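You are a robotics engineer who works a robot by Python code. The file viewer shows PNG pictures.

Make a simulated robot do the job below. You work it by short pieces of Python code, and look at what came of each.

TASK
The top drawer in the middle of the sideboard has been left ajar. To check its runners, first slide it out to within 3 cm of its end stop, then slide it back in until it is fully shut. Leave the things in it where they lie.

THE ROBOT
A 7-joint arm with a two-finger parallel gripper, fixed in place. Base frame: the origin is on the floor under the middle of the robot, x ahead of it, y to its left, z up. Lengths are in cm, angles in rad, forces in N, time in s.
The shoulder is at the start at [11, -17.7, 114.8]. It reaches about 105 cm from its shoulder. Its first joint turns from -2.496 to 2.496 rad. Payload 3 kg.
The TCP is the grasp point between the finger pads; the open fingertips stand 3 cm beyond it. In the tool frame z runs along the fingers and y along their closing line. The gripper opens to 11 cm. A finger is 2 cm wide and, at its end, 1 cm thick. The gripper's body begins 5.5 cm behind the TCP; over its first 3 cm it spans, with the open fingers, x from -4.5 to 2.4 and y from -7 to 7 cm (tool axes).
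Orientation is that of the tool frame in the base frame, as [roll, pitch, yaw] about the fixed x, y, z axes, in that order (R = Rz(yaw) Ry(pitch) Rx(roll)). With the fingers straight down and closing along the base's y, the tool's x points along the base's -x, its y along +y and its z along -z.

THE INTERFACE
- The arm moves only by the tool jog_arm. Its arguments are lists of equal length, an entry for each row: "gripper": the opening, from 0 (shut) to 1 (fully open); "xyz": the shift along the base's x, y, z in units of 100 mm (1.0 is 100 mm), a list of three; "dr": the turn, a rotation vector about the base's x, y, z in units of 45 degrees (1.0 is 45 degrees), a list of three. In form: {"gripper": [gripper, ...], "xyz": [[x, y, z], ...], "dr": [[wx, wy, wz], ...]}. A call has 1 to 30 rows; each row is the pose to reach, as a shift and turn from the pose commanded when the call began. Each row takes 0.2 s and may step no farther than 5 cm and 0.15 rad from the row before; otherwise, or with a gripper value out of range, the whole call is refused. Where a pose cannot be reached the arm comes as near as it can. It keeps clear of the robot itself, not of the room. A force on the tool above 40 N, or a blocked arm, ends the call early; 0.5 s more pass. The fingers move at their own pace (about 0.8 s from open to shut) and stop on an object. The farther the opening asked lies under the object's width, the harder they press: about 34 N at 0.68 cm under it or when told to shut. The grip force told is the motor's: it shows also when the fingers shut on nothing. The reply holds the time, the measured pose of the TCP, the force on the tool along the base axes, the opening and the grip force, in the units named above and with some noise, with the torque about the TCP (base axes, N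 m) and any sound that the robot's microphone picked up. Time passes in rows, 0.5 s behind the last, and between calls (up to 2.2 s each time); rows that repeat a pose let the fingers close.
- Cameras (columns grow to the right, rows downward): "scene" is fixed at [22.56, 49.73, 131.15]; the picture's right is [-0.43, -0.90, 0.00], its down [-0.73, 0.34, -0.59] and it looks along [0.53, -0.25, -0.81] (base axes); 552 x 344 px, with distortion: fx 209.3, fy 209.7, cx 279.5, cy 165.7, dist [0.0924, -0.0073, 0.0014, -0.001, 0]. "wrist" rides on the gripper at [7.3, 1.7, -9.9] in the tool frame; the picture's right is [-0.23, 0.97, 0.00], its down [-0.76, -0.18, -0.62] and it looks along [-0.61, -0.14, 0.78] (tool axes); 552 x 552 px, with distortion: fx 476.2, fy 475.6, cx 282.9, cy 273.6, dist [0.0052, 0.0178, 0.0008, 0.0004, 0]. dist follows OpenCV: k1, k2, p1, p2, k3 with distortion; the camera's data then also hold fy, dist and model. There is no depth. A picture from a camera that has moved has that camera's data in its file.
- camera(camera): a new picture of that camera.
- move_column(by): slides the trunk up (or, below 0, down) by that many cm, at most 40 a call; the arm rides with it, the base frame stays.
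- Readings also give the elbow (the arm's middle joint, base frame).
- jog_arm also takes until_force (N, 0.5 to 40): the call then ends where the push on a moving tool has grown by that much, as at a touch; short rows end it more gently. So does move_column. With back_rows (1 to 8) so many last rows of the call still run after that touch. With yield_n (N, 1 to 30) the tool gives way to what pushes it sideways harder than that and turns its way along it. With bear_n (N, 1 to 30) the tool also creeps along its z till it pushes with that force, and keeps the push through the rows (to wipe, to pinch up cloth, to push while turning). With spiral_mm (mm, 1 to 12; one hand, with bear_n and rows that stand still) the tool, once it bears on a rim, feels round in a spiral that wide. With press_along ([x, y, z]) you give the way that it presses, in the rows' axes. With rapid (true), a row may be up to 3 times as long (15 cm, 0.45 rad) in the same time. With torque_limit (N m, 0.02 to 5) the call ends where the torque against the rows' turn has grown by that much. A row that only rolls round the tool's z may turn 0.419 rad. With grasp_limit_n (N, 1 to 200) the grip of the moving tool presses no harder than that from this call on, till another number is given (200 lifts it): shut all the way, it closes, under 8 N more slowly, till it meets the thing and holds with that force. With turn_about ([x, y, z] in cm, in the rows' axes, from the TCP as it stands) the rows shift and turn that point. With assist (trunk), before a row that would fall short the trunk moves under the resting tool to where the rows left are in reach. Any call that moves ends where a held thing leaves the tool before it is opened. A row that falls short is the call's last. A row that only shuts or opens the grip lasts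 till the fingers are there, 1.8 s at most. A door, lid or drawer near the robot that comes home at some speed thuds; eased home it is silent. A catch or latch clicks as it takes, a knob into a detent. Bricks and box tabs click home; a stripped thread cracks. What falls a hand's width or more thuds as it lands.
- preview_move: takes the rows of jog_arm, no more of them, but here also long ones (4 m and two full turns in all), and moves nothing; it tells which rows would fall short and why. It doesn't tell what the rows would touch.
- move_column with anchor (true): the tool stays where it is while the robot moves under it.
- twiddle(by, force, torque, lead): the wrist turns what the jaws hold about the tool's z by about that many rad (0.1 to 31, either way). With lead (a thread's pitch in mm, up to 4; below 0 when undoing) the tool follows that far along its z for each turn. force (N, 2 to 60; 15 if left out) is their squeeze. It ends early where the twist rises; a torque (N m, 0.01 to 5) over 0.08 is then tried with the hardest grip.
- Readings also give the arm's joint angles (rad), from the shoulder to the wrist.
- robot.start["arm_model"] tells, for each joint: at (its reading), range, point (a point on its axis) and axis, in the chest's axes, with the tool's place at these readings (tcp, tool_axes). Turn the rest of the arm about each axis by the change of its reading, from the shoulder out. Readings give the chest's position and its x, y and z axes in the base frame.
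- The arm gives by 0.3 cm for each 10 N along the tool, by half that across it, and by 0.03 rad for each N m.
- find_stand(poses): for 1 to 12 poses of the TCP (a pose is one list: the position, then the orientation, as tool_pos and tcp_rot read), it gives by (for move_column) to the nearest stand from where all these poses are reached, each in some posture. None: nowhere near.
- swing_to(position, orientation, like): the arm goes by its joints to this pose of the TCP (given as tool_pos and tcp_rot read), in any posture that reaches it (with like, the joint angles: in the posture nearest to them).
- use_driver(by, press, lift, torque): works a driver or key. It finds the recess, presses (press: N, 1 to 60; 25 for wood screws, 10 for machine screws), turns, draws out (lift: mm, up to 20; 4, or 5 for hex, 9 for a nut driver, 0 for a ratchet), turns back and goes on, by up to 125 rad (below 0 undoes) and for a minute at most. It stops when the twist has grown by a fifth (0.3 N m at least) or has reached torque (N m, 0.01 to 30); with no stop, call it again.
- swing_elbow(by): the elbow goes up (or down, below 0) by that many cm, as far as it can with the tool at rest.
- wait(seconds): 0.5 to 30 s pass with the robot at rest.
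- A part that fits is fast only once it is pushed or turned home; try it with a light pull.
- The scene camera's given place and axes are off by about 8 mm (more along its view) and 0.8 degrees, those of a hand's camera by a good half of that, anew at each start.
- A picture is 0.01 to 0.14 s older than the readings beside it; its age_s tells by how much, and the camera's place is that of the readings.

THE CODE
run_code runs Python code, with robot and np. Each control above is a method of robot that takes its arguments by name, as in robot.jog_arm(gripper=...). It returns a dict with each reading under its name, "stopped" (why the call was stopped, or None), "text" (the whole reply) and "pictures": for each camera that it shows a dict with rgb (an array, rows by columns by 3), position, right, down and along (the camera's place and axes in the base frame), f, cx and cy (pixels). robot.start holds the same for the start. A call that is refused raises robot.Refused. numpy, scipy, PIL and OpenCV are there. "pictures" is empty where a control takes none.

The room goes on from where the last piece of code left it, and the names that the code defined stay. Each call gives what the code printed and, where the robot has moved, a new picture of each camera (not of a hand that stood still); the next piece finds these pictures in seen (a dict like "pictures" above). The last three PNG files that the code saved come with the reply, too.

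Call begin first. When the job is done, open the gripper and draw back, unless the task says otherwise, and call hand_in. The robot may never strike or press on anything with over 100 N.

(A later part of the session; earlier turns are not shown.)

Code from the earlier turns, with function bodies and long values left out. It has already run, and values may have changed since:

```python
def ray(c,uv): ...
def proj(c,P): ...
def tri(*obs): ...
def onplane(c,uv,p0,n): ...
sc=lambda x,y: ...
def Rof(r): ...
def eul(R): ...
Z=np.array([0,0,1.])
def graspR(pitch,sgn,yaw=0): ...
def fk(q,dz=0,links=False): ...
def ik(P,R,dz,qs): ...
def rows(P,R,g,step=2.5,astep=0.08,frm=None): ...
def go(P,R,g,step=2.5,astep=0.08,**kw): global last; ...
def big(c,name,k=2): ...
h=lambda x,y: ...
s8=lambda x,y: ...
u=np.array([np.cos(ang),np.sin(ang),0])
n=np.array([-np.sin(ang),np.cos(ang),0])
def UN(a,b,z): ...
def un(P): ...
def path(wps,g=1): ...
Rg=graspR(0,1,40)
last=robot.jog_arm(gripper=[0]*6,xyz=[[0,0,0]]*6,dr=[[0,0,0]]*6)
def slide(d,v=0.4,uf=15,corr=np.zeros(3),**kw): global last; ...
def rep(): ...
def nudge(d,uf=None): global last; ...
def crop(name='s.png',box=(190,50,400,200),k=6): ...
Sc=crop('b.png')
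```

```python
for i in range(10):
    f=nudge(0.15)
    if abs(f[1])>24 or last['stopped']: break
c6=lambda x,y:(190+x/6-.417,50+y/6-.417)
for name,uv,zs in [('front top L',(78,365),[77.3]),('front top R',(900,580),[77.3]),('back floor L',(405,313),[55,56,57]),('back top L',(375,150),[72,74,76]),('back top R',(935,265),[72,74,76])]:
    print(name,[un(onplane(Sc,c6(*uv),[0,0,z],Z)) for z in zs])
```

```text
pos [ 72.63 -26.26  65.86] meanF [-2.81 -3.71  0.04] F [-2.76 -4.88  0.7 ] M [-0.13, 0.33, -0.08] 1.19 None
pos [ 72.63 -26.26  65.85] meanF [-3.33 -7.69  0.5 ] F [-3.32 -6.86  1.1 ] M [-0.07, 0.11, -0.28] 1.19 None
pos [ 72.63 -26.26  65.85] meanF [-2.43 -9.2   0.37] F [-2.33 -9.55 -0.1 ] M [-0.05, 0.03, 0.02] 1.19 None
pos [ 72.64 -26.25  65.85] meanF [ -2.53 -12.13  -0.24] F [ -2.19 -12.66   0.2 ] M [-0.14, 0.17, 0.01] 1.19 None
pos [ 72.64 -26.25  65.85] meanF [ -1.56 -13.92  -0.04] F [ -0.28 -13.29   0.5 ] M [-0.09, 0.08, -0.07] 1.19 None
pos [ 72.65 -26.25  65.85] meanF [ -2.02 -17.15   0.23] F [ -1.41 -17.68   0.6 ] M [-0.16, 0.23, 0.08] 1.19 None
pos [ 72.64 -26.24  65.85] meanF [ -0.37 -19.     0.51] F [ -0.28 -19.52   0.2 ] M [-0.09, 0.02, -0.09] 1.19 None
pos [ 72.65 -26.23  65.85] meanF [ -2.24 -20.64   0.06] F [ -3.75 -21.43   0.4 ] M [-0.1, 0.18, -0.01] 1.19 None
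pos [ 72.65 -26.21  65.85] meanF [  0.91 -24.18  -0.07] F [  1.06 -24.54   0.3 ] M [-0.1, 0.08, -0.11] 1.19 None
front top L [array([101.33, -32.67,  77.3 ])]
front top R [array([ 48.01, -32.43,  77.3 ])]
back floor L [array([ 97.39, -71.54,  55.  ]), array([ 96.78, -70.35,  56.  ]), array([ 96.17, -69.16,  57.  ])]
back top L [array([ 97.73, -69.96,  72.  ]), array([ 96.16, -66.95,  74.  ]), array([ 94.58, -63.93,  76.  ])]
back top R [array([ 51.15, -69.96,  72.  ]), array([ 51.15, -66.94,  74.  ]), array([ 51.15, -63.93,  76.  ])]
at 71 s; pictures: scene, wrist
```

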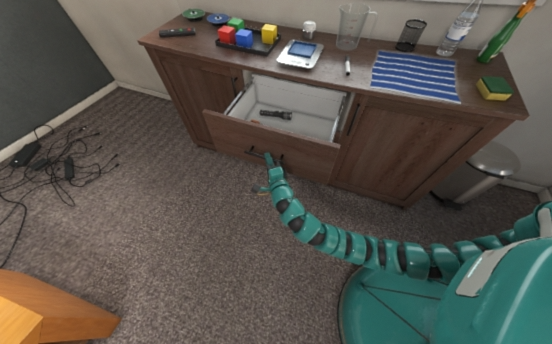

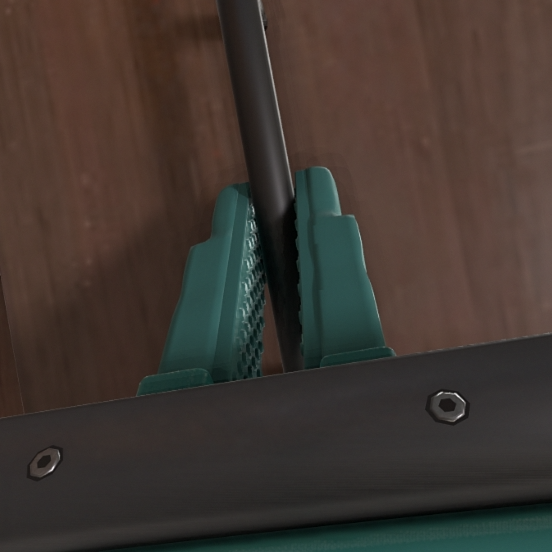

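```python
stop_n=un(last['tool_pos'])[1]
last=robot.jog_arm(gripper=[0]*6,xyz=[(-n*1.4*t/60).tolist() for t in range(1,7)],dr=[[0,0,0]]*6);rep()
last=robot.wait(seconds=1.5);rep()
slide(-2,0.15,22)
f=nudge(0)
```

```text
stopped None | pos [ 72.64 -26.2   65.86] F [-0.35 -3.04  1.1 ] M [0.03, -0.05, -0.37] open 1.19 elbow [38.23 -8.78 55.9 ] rot [1.567, 0.002, 1.472]
    ['joint angles: [-1.22, 0.407, 0.145, 0.216, 1.925, 0.389, -0.572]']
stopped None | pos [ 72.63 -26.21  65.86] F [-4.31 -1.34  0.1 ] M [-0.03, 0.08, 0.0] open 1.19 elbow [38.33 -8.9  55.94] rot [1.57, 0.001, 1.477]
    ['mean force: [-0.82, -3.23, 0.16]', 'joint angles: [-1.216, 0.405, 0.143, 0.218, 1.934, 0.387, -0.581]']
stopped None | pos [ 72.54 -27.24  65.97] F [-6.01 12.8   1.  ] M [-0.02, 0.09, -0.03] open 1.19 elbow [38.41 -9.98 55.39] rot [1.568, 0.004, 1.492]
    ['joint angles: [-1.192, 0.398, 0.143, 0.23, 1.97, 0.382, -0.613]']
pos [ 72.54 -27.27  65.97] meanF [-6.25 12.46  0.46] F [-6.86 12.66  0.6 ] M [0.1, -0.27, 0.11] 1.19 None
at 78 s; pictures: scene, wrist
```

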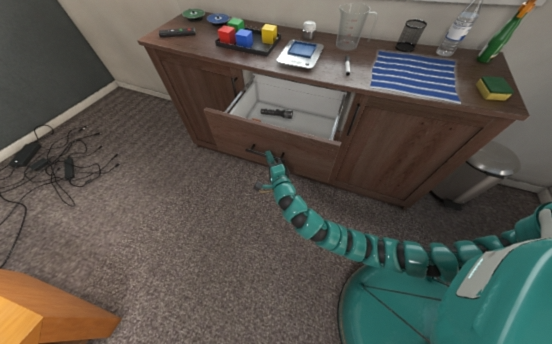

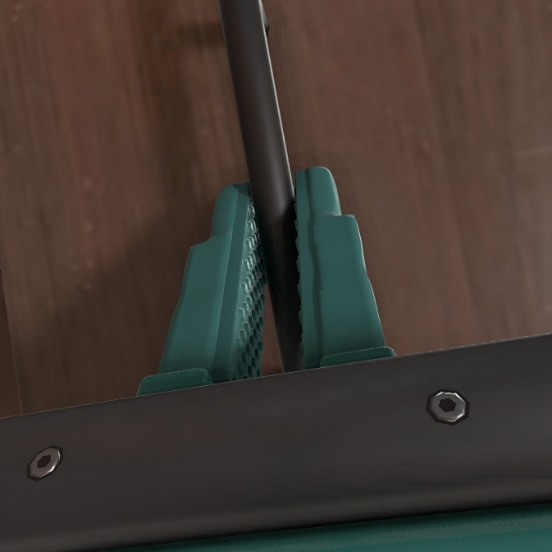

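```python
for k in range(2):
    slide(-7,0.3,12,corr=u*np.clip(f[0]*0.02,-.15,.15))
    if last['stopped']: break
    f=nudge(0)
Sd=crop('b.png')
```

```text
stopped None | pos [ 72.51 -34.25  65.99] F [ 0.07 12.52  3.5 ] M [-0.21, 0.17, 0.0] open 1.19 elbow [ 38.45 -15.32  54.96] rot [1.567, 0.002, 1.495]
    ['joint angles: [-1.084, 0.384, 0.155, 0.251, 2.093, 0.358, -0.695]']
pos [ 72.51 -34.28  65.99] meanF [-0.8  12.88  2.96] F [-0.49 12.66  3.4 ] M [-0.03, -0.07, -0.29] 1.19 None
stopped None | pos [ 72.58 -41.19  66.05] F [-2.26 13.01  0.9 ] M [0.06, -0.21, 0.23] open 1.19 elbow [ 38.92 -20.73  54.95] rot [1.568, 0.003, 1.493]
    ['joint angles: [-0.977, 0.384, 0.164, 0.251, 2.196, 0.33, -0.744]']
pos [ 72.58 -41.22  66.05] meanF [-1.7  12.31  1.24] F [-2.05 12.23  1.  ] M [0.04, -0.12, 0.22] 1.19 None
at 91 s; pictures: scene, wrist, b.png
```

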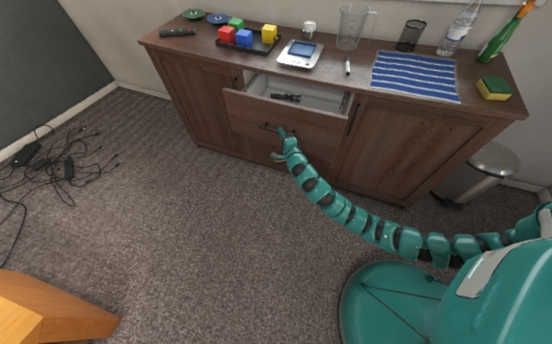

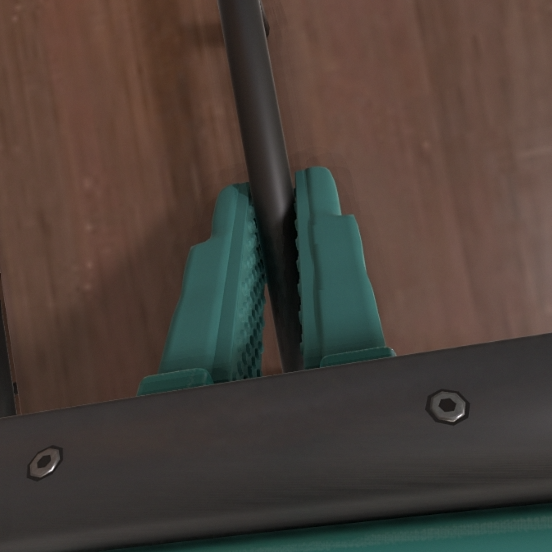

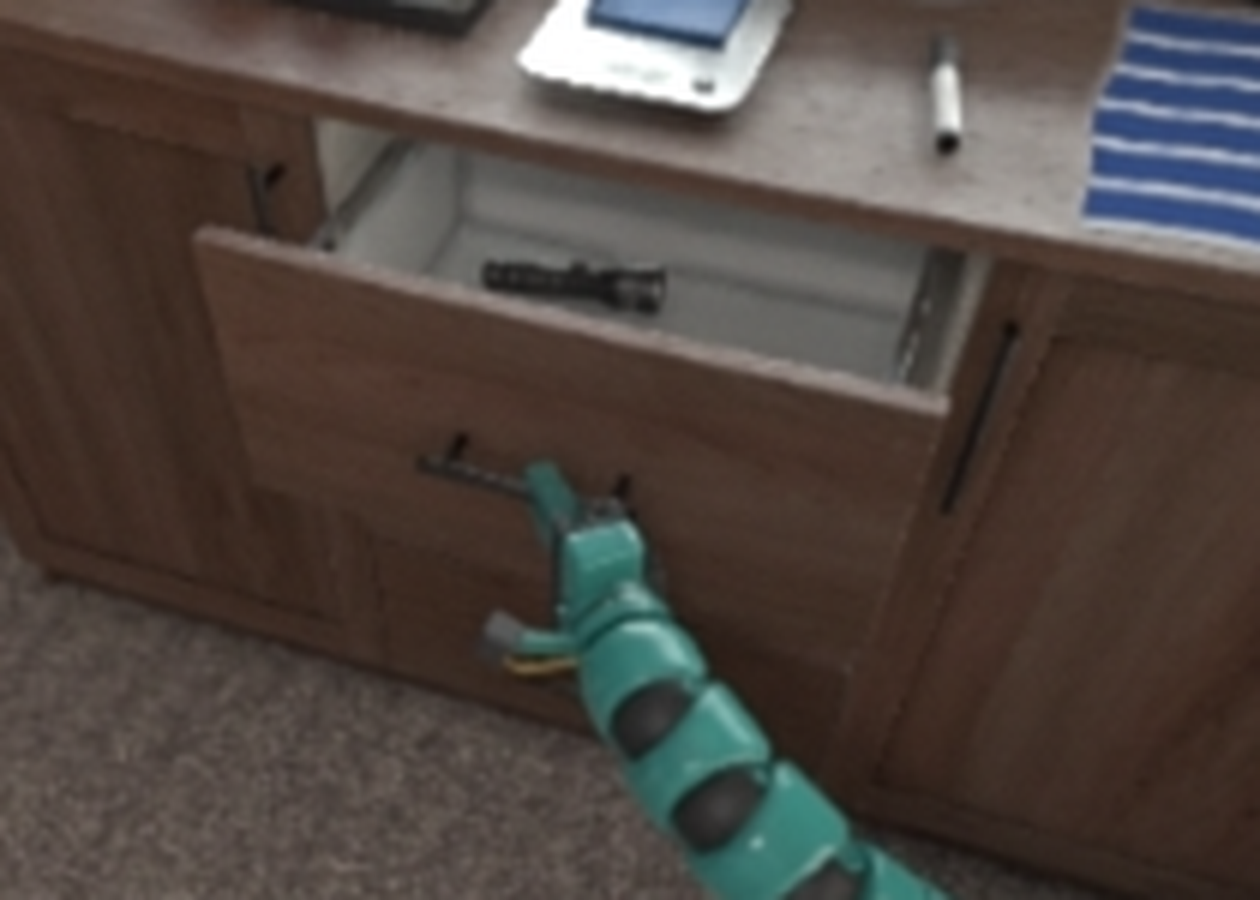

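```python
pv=robot.preview_move(gripper=[0]*7,xyz=[(-n*d/10).tolist() for d in (3,6,9,12,15,18,21)],dr=[[0,0,0]]*7)['text'];print(pv)
if 'every row' in pv:
  for k in range(2):
    slide(-7,0.3,12,corr=u*np.clip(f[0]*0.02,-.15,.15))
    if last['stopped']: break
    f=nudge(0)
Sd=crop('b.png')
```

```text
every row is in reach
stopped None | pos [ 72.6  -48.3   66.08] F [-7.42 12.52  1.  ] M [-0.01, 0.13, 0.17] open 1.19 elbow [ 38.8  -25.32  56.  ] rot [1.568, 0.003, 1.493]
    ['joint angles: [-0.956, 0.398, 0.234, 0.222, 2.313, 0.283, -0.75]']
pos [ 72.61 -48.32  66.08] meanF [-4.21 12.02  1.13] F [-5.66 11.88  1.6 ] M [-0.02, 0.1, 0.2] 1.19 None
stopped None | pos [ 72.64 -55.18  66.12] F [-0.85 12.59  2.1 ] M [-0.05, 0.01, -0.16] open 1.19 elbow [ 39.01 -29.63  57.79] rot [1.568, 0.003, 1.491]
    ['joint angles: [-0.888, 0.426, 0.257, 0.176, 2.342, 0.227, -0.742]']
pos [ 72.63 -55.23  66.12] meanF [-0.89 12.63  2.24] F [-3.04 12.94  2.2 ] M [-0.07, 0.01, -0.15] 1.19 None
at 103 s; pictures: scene, wrist, b.png
```

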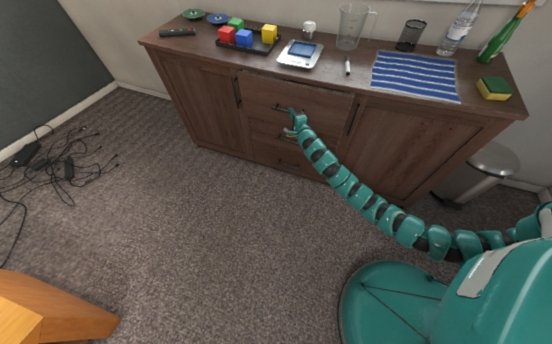

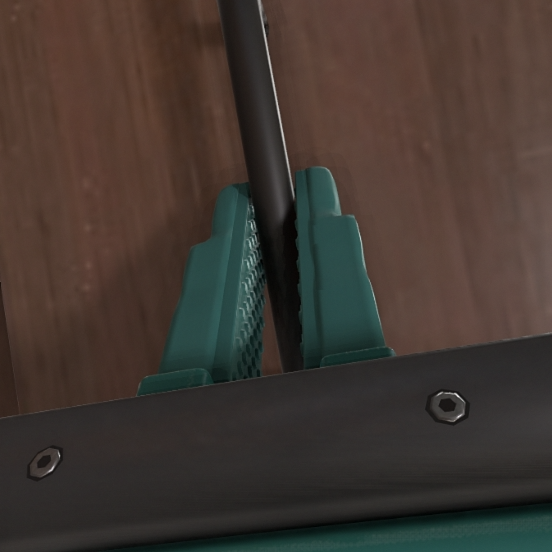

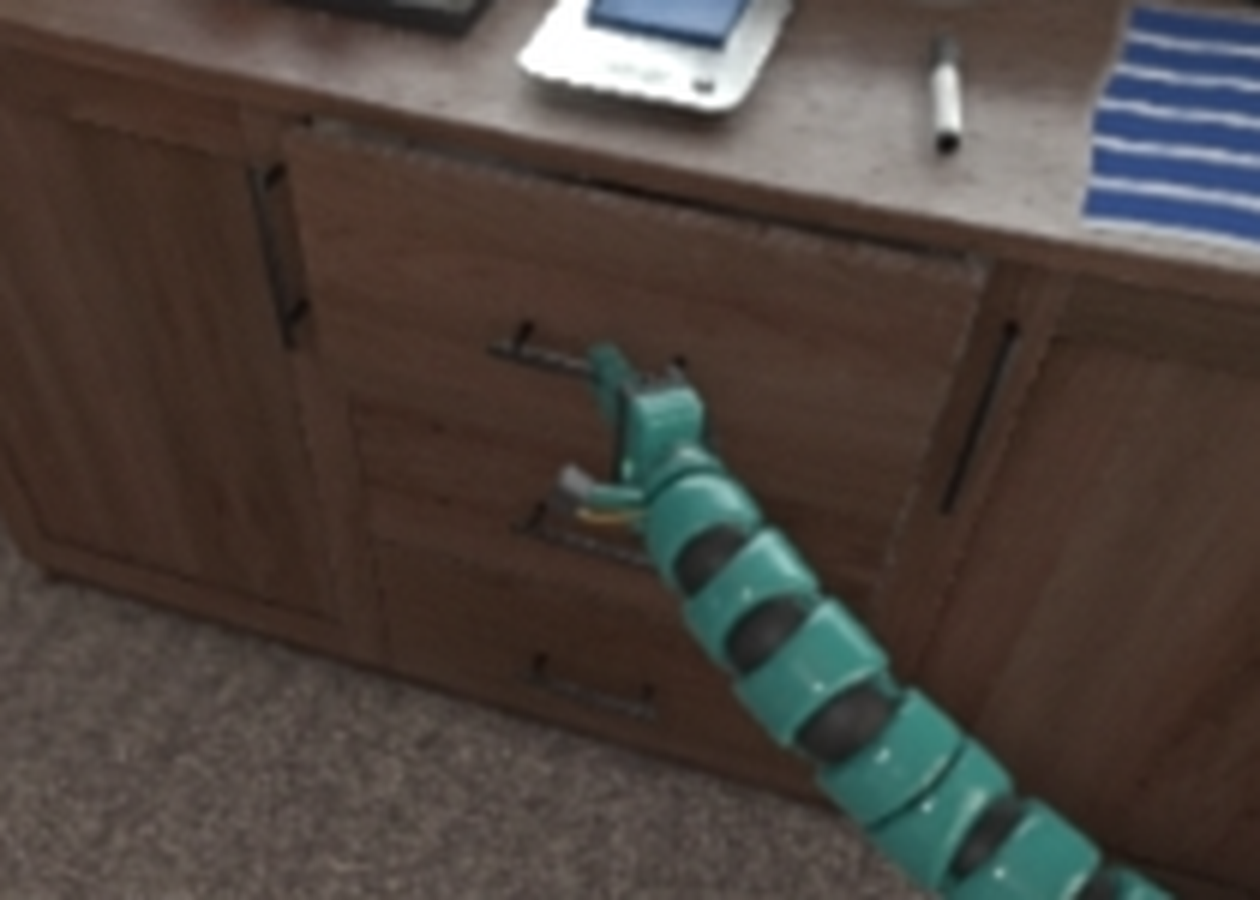

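```python
for k in range(2):
    slide(-3.5,0.14,10)
    if last['stopped']: break
f=nudge(0)
Sd=crop('b.png')
```

```text
stopped None | pos [ 72.63 -58.85  66.02] F [-0.35  9.97  0.5 ] M [0.0, 0.11, -0.03] open 1.19 elbow [ 38.99 -31.9   59.33] rot [1.568, 0.005, 1.491]
    ['joint angles: [-0.85, 0.45, 0.262, 0.14, 2.309, 0.192, -0.71]']
stopped stopped in row 6: the force on the tool changed by as much as was asked; the commanded pose now lies on the row's line, as far along as the tool got | pos [ 72.6  -59.09  66.08] F [ 4.24 -0.28  1.6 ] M [-0.02, -0.05, 0.07] open 1.19 elbow [ 38.78 -31.9   59.5 ] rot [1.566, 0.005, 1.493]
    ['joint angles: [-0.85, 0.452, 0.264, 0.138, 2.307, 0.188, -0.709]', 'heard: click', "stopped in row 6: the force on the tool changed by as much as was asked; the commanded pose now lies on the row's line, as far along as the tool got"]
pos [ 72.6  -59.09  66.09] meanF [ 5.5 -1.3  1.6] F [ 7.07 -2.26  1.8 ] M [0.09, -0.08, -0.01] 1.19 None
at 112 s; pictures: scene, wrist, b.png
```

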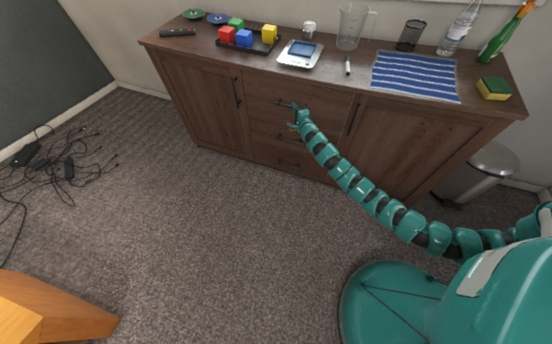

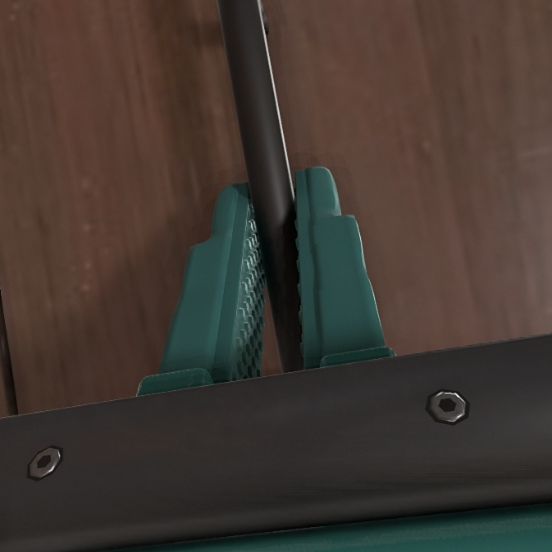

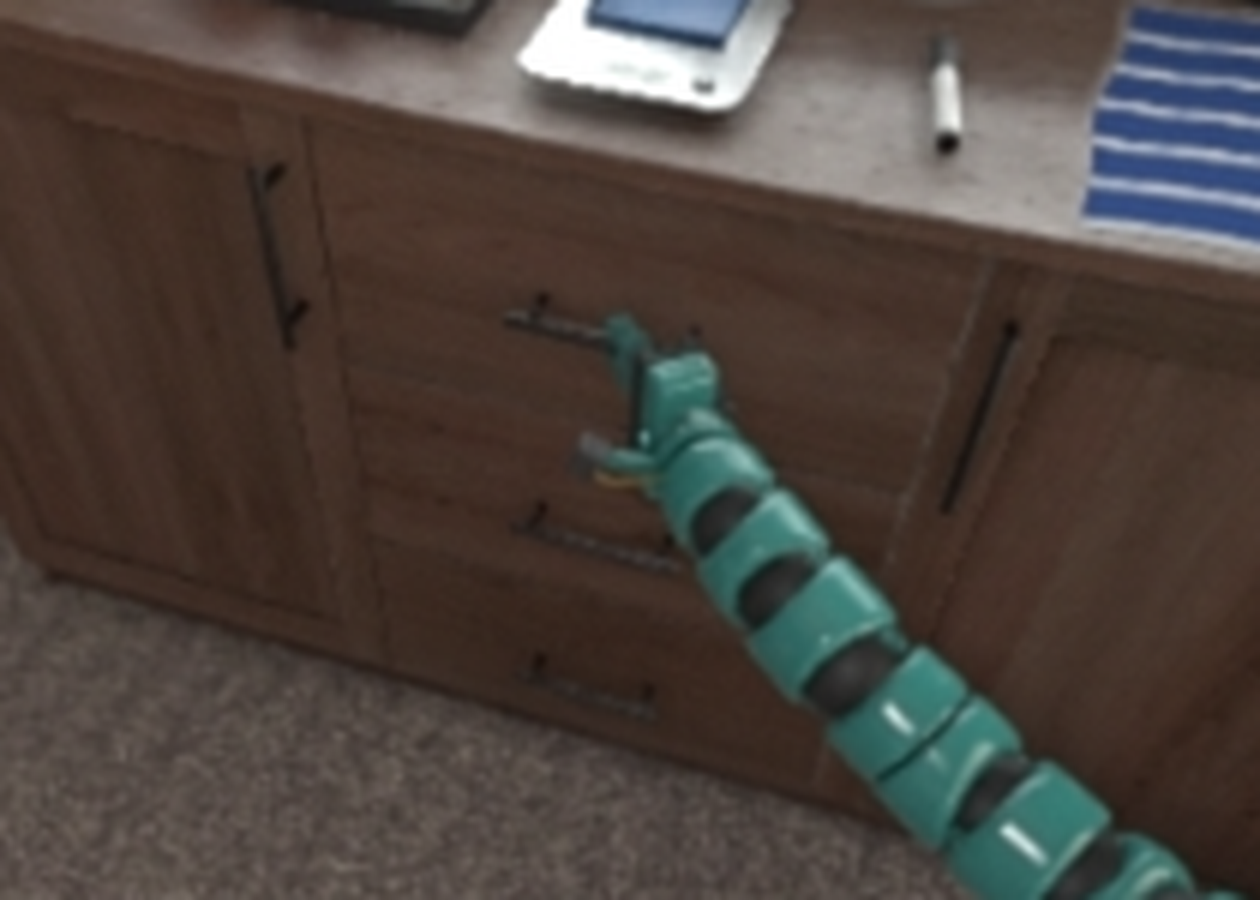

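```python
k=0
for i in range(10):
    f=nudge(-0.15);k+=1
    if abs(f[1])>17 or last['stopped']: break
for i in range(10):
    f=nudge(0.2)
    if f[1]<6: break
```

```text
pos [ 72.6  -59.09  66.08] meanF [5.45 0.6  1.3 ] F [ 6.65 -0.71  1.7 ] M [-0.04, 0.02, 0.2] 1.19 None
pos [ 72.6  -59.09  66.08] meanF [4.42 4.29 3.15] F [5.37 3.82 3.6 ] M [-0.07, 0.15, -0.01] 1.19 None
pos [ 72.59 -59.1   66.08] meanF [0.53 8.51 2.94] F [-1.48  8.98  3.5 ] M [-0.08, 0.12, 0.0] 1.19 None
pos [ 72.59 -59.1   66.08] meanF [ 0.78 10.56  2.93] F [-1.98 12.45  1.6 ] M [0.11, -0.18, -0.19] 1.19 None
pos [ 72.6  -59.11  66.08] meanF [-2.18 12.84  0.67] F [-1.7 12.3  0. ] M [-0.06, 0.15, 0.06] 1.19 None
pos [ 72.59 -59.11  66.09] meanF [-3.64 16.34  0.7 ] F [-4.67 16.83  0.  ] M [-0.01, -0.12, -0.09] 1.19 None
pos [ 72.59 -59.13  66.08] meanF [-6.53 19.3   0.62] F [-4.95 17.82  1.  ] M [-0.01, -0.1, 0.09] 1.19 None
pos [ 72.6  -59.14  66.09] meanF [-2.68 15.51  0.69] F [-0.49 13.51  1.1 ] M [-0.18, 0.22, 0.34] 1.19 None
pos [ 72.6  -59.14  66.09] meanF [-0.56 11.26  1.23] F [-0.42 10.18  1.8 ] M [-0.08, 0.09, 0.16] 1.19 None
pos [ 72.6  -59.14  66.09] meanF [1.48 7.18 1.3 ] F [0.64 8.13 1.4 ] M [-0.14, 0.05, -0.27] 1.19 None
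pos [ 72.59 -59.14  66.08] meanF [3.74 4.59 3.53] F [4.24 3.96 3.2 ] M [0.07, -0.18, 0.0] 1.19 None
at 122 s; pictures: scene, wrist
```

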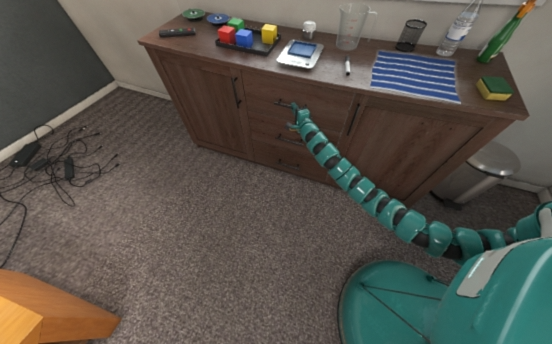

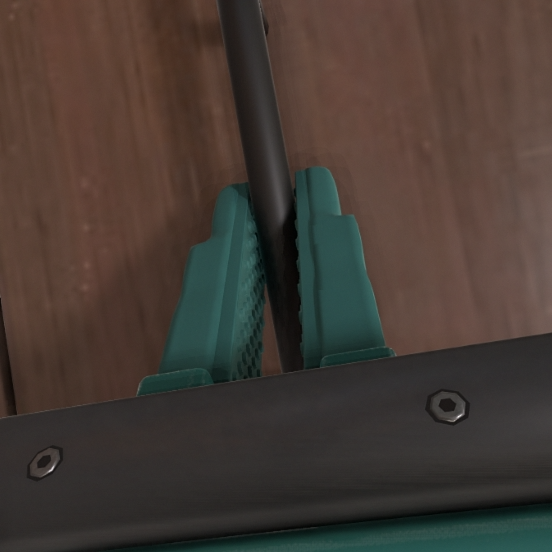

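```python
last=robot.jog_arm(gripper=[0.2,0.3,0.4,0.5,0.5,0.5,0.5],xyz=[[0,0,0]]*7,dr=[[0,0,0]]*7);rep()
if last['opening']>4:
    p=un(last['tool_pos'])
    r=go(UN(p[0],p[1]+6,p[2]),Rg,0.5,step=0.6,until_force=6)
    if not r['stopped']:
        r=go(UN(72,-32,62),Rg,1,step=1.5)
W7=robot.camera(camera='wrist')['pictures']['wrist'];big(W7,'w7.png')
Se=crop('b.png')
```

```text
stopped None | pos [ 72.6  -59.09  66.11] F [ 0.   -0.71  0.7 ] M [0.0, 0.02, 0.0] open 5.45 elbow [ 38.83 -31.73  59.38] rot [1.566, 0.006, 1.496]
    ['mean force: [0.04, -0.12, 0.01]', 'joint angles: [-0.852, 0.452, 0.265, 0.136, 2.309, 0.187, -0.71]']
clock: 127.8
tool_pos: [89.03, 13.28, 65.89]
tcp_rot: [1.572, -0.005, 1.477]
contact_force: [-0.1, 0.0, 0.2]
moment: [0.04, 0.01, -0.03]
opening: 5.45
finger_force: 0.1
joint angles: [-0.894, 0.417, 0.237, 0.194, 2.321, 0.253, -0.735]
elbow: [47.46, 7.31, 57.07]
joints allow a turn about the tool's z of: [3.665, -3.491]
trunk travel left (down, up): [-10.6, 78.4]
chest position: [0.09, 0.1, 71.43]
chest axes: [[1.0, 0.0, -0.0021], [0.0, 1.0, 0.0001], [0.0021, -0.0001, 1.0]]
clock: 131.2
tool_pos: [73.34, 28.41, 62.1]
tcp_rot: [1.567, -0.002, 1.472]
contact_force: [0.4, -0.1, -0.2]
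moment: [-0.01, -0.01, -0.01]
opening: 10.99
finger_force: 0.0
joint angles: [-1.086, 0.363, 0.117, 0.25, 1.977, 0.372, -0.586]
elbow: [36.27, 17.16, 51.86]
joints allow a turn about the tool's z of: [3.491, -3.316]
trunk travel left (down, up): [-10.6, 78.4]
chest position: [0.05, 0.13, 71.43]
chest axes: [[1.0, 0.0, -0.0015], [0.0, 1.0, -0.0003], [0.0015, 0.0003, 1.0]]
at 131 s; pictures: scene, wrist, w7.png, b.png
```

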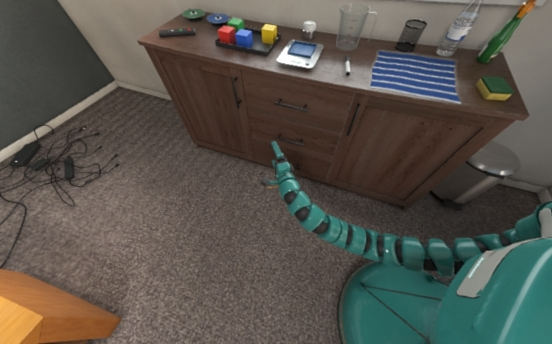

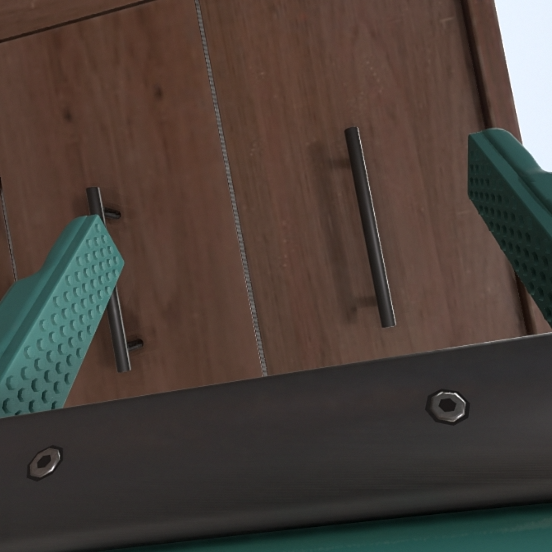

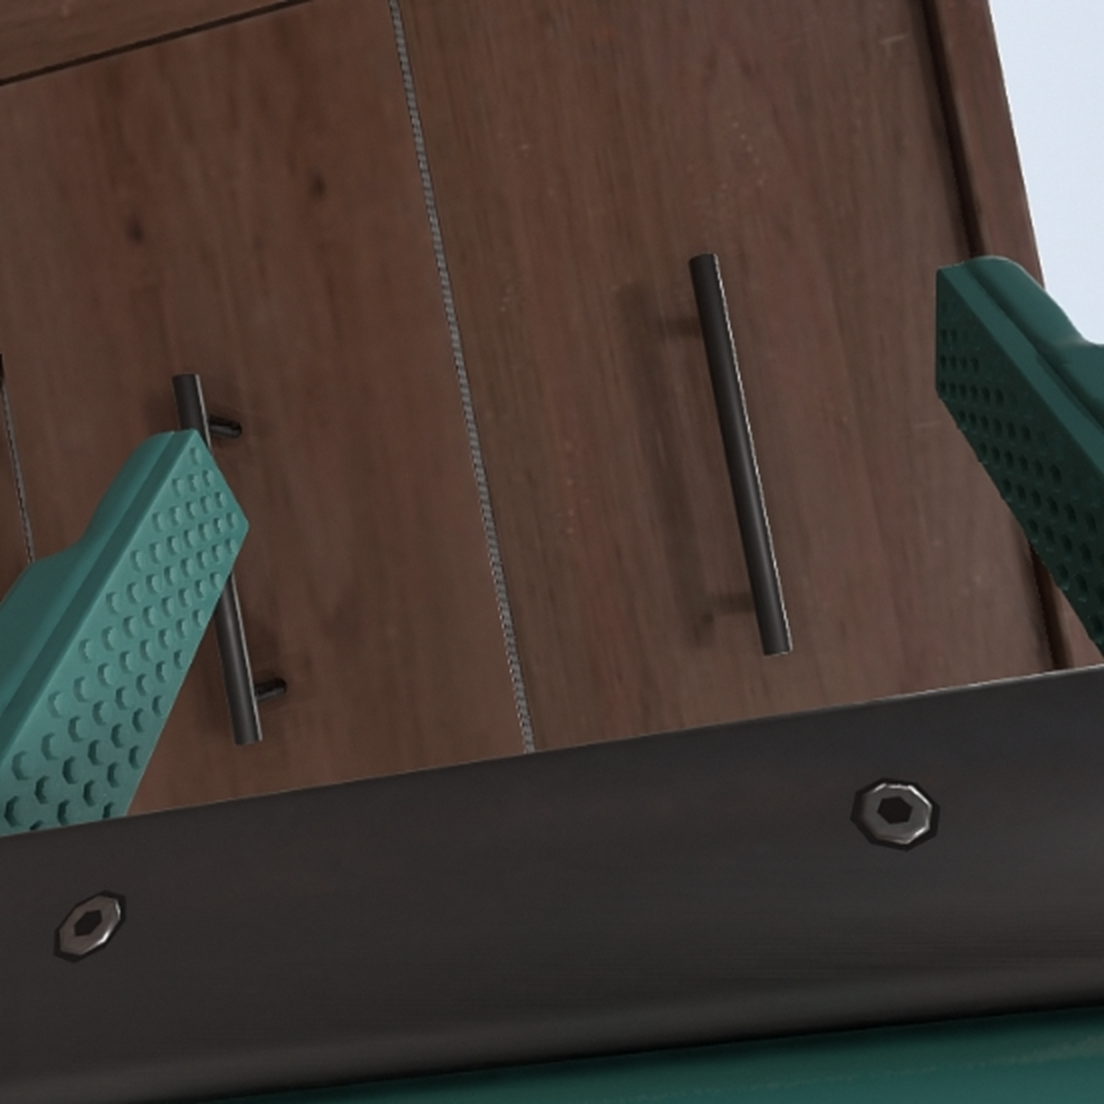

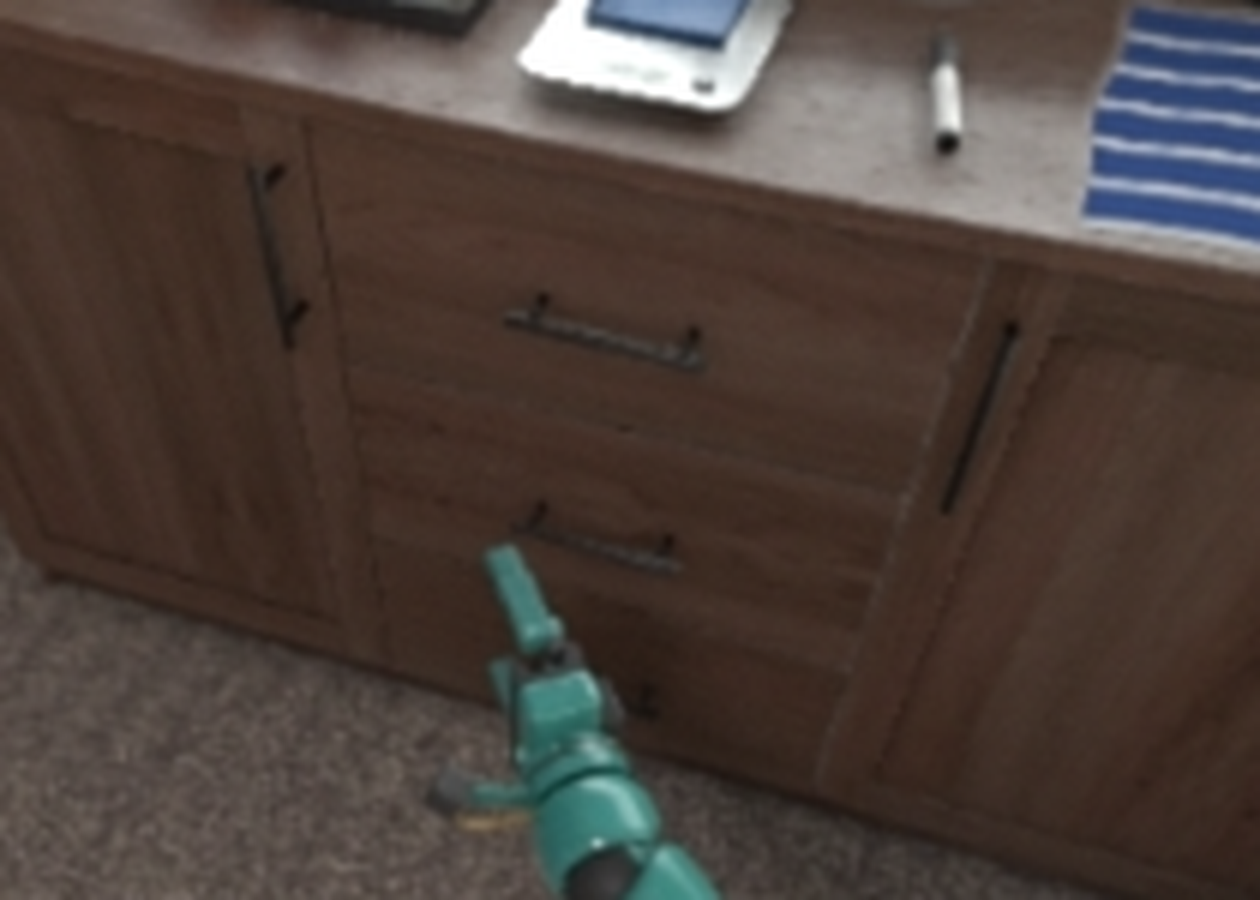

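```python
for name,a,b in [('top',(703,256),(777,653)),('mid',(186,376),(248,742))]:
    A=un(onplane(W7,h(*a),-60*n,n));B=un(onplane(W7,h(*b),-60*n,n));print(name,A,B,round(A[0]-B[0],2))
```

```text
top [ 83.53 -60.    65.83] [ 66.57 -60.    65.79] 16.96
mid [ 83.39 -60.    42.09] [ 66.51 -60.    42.04] 16.88
at 131 s; pictures: none, as the robot has not moved
```

Request:
hand_in()

```text
Handed in.
```

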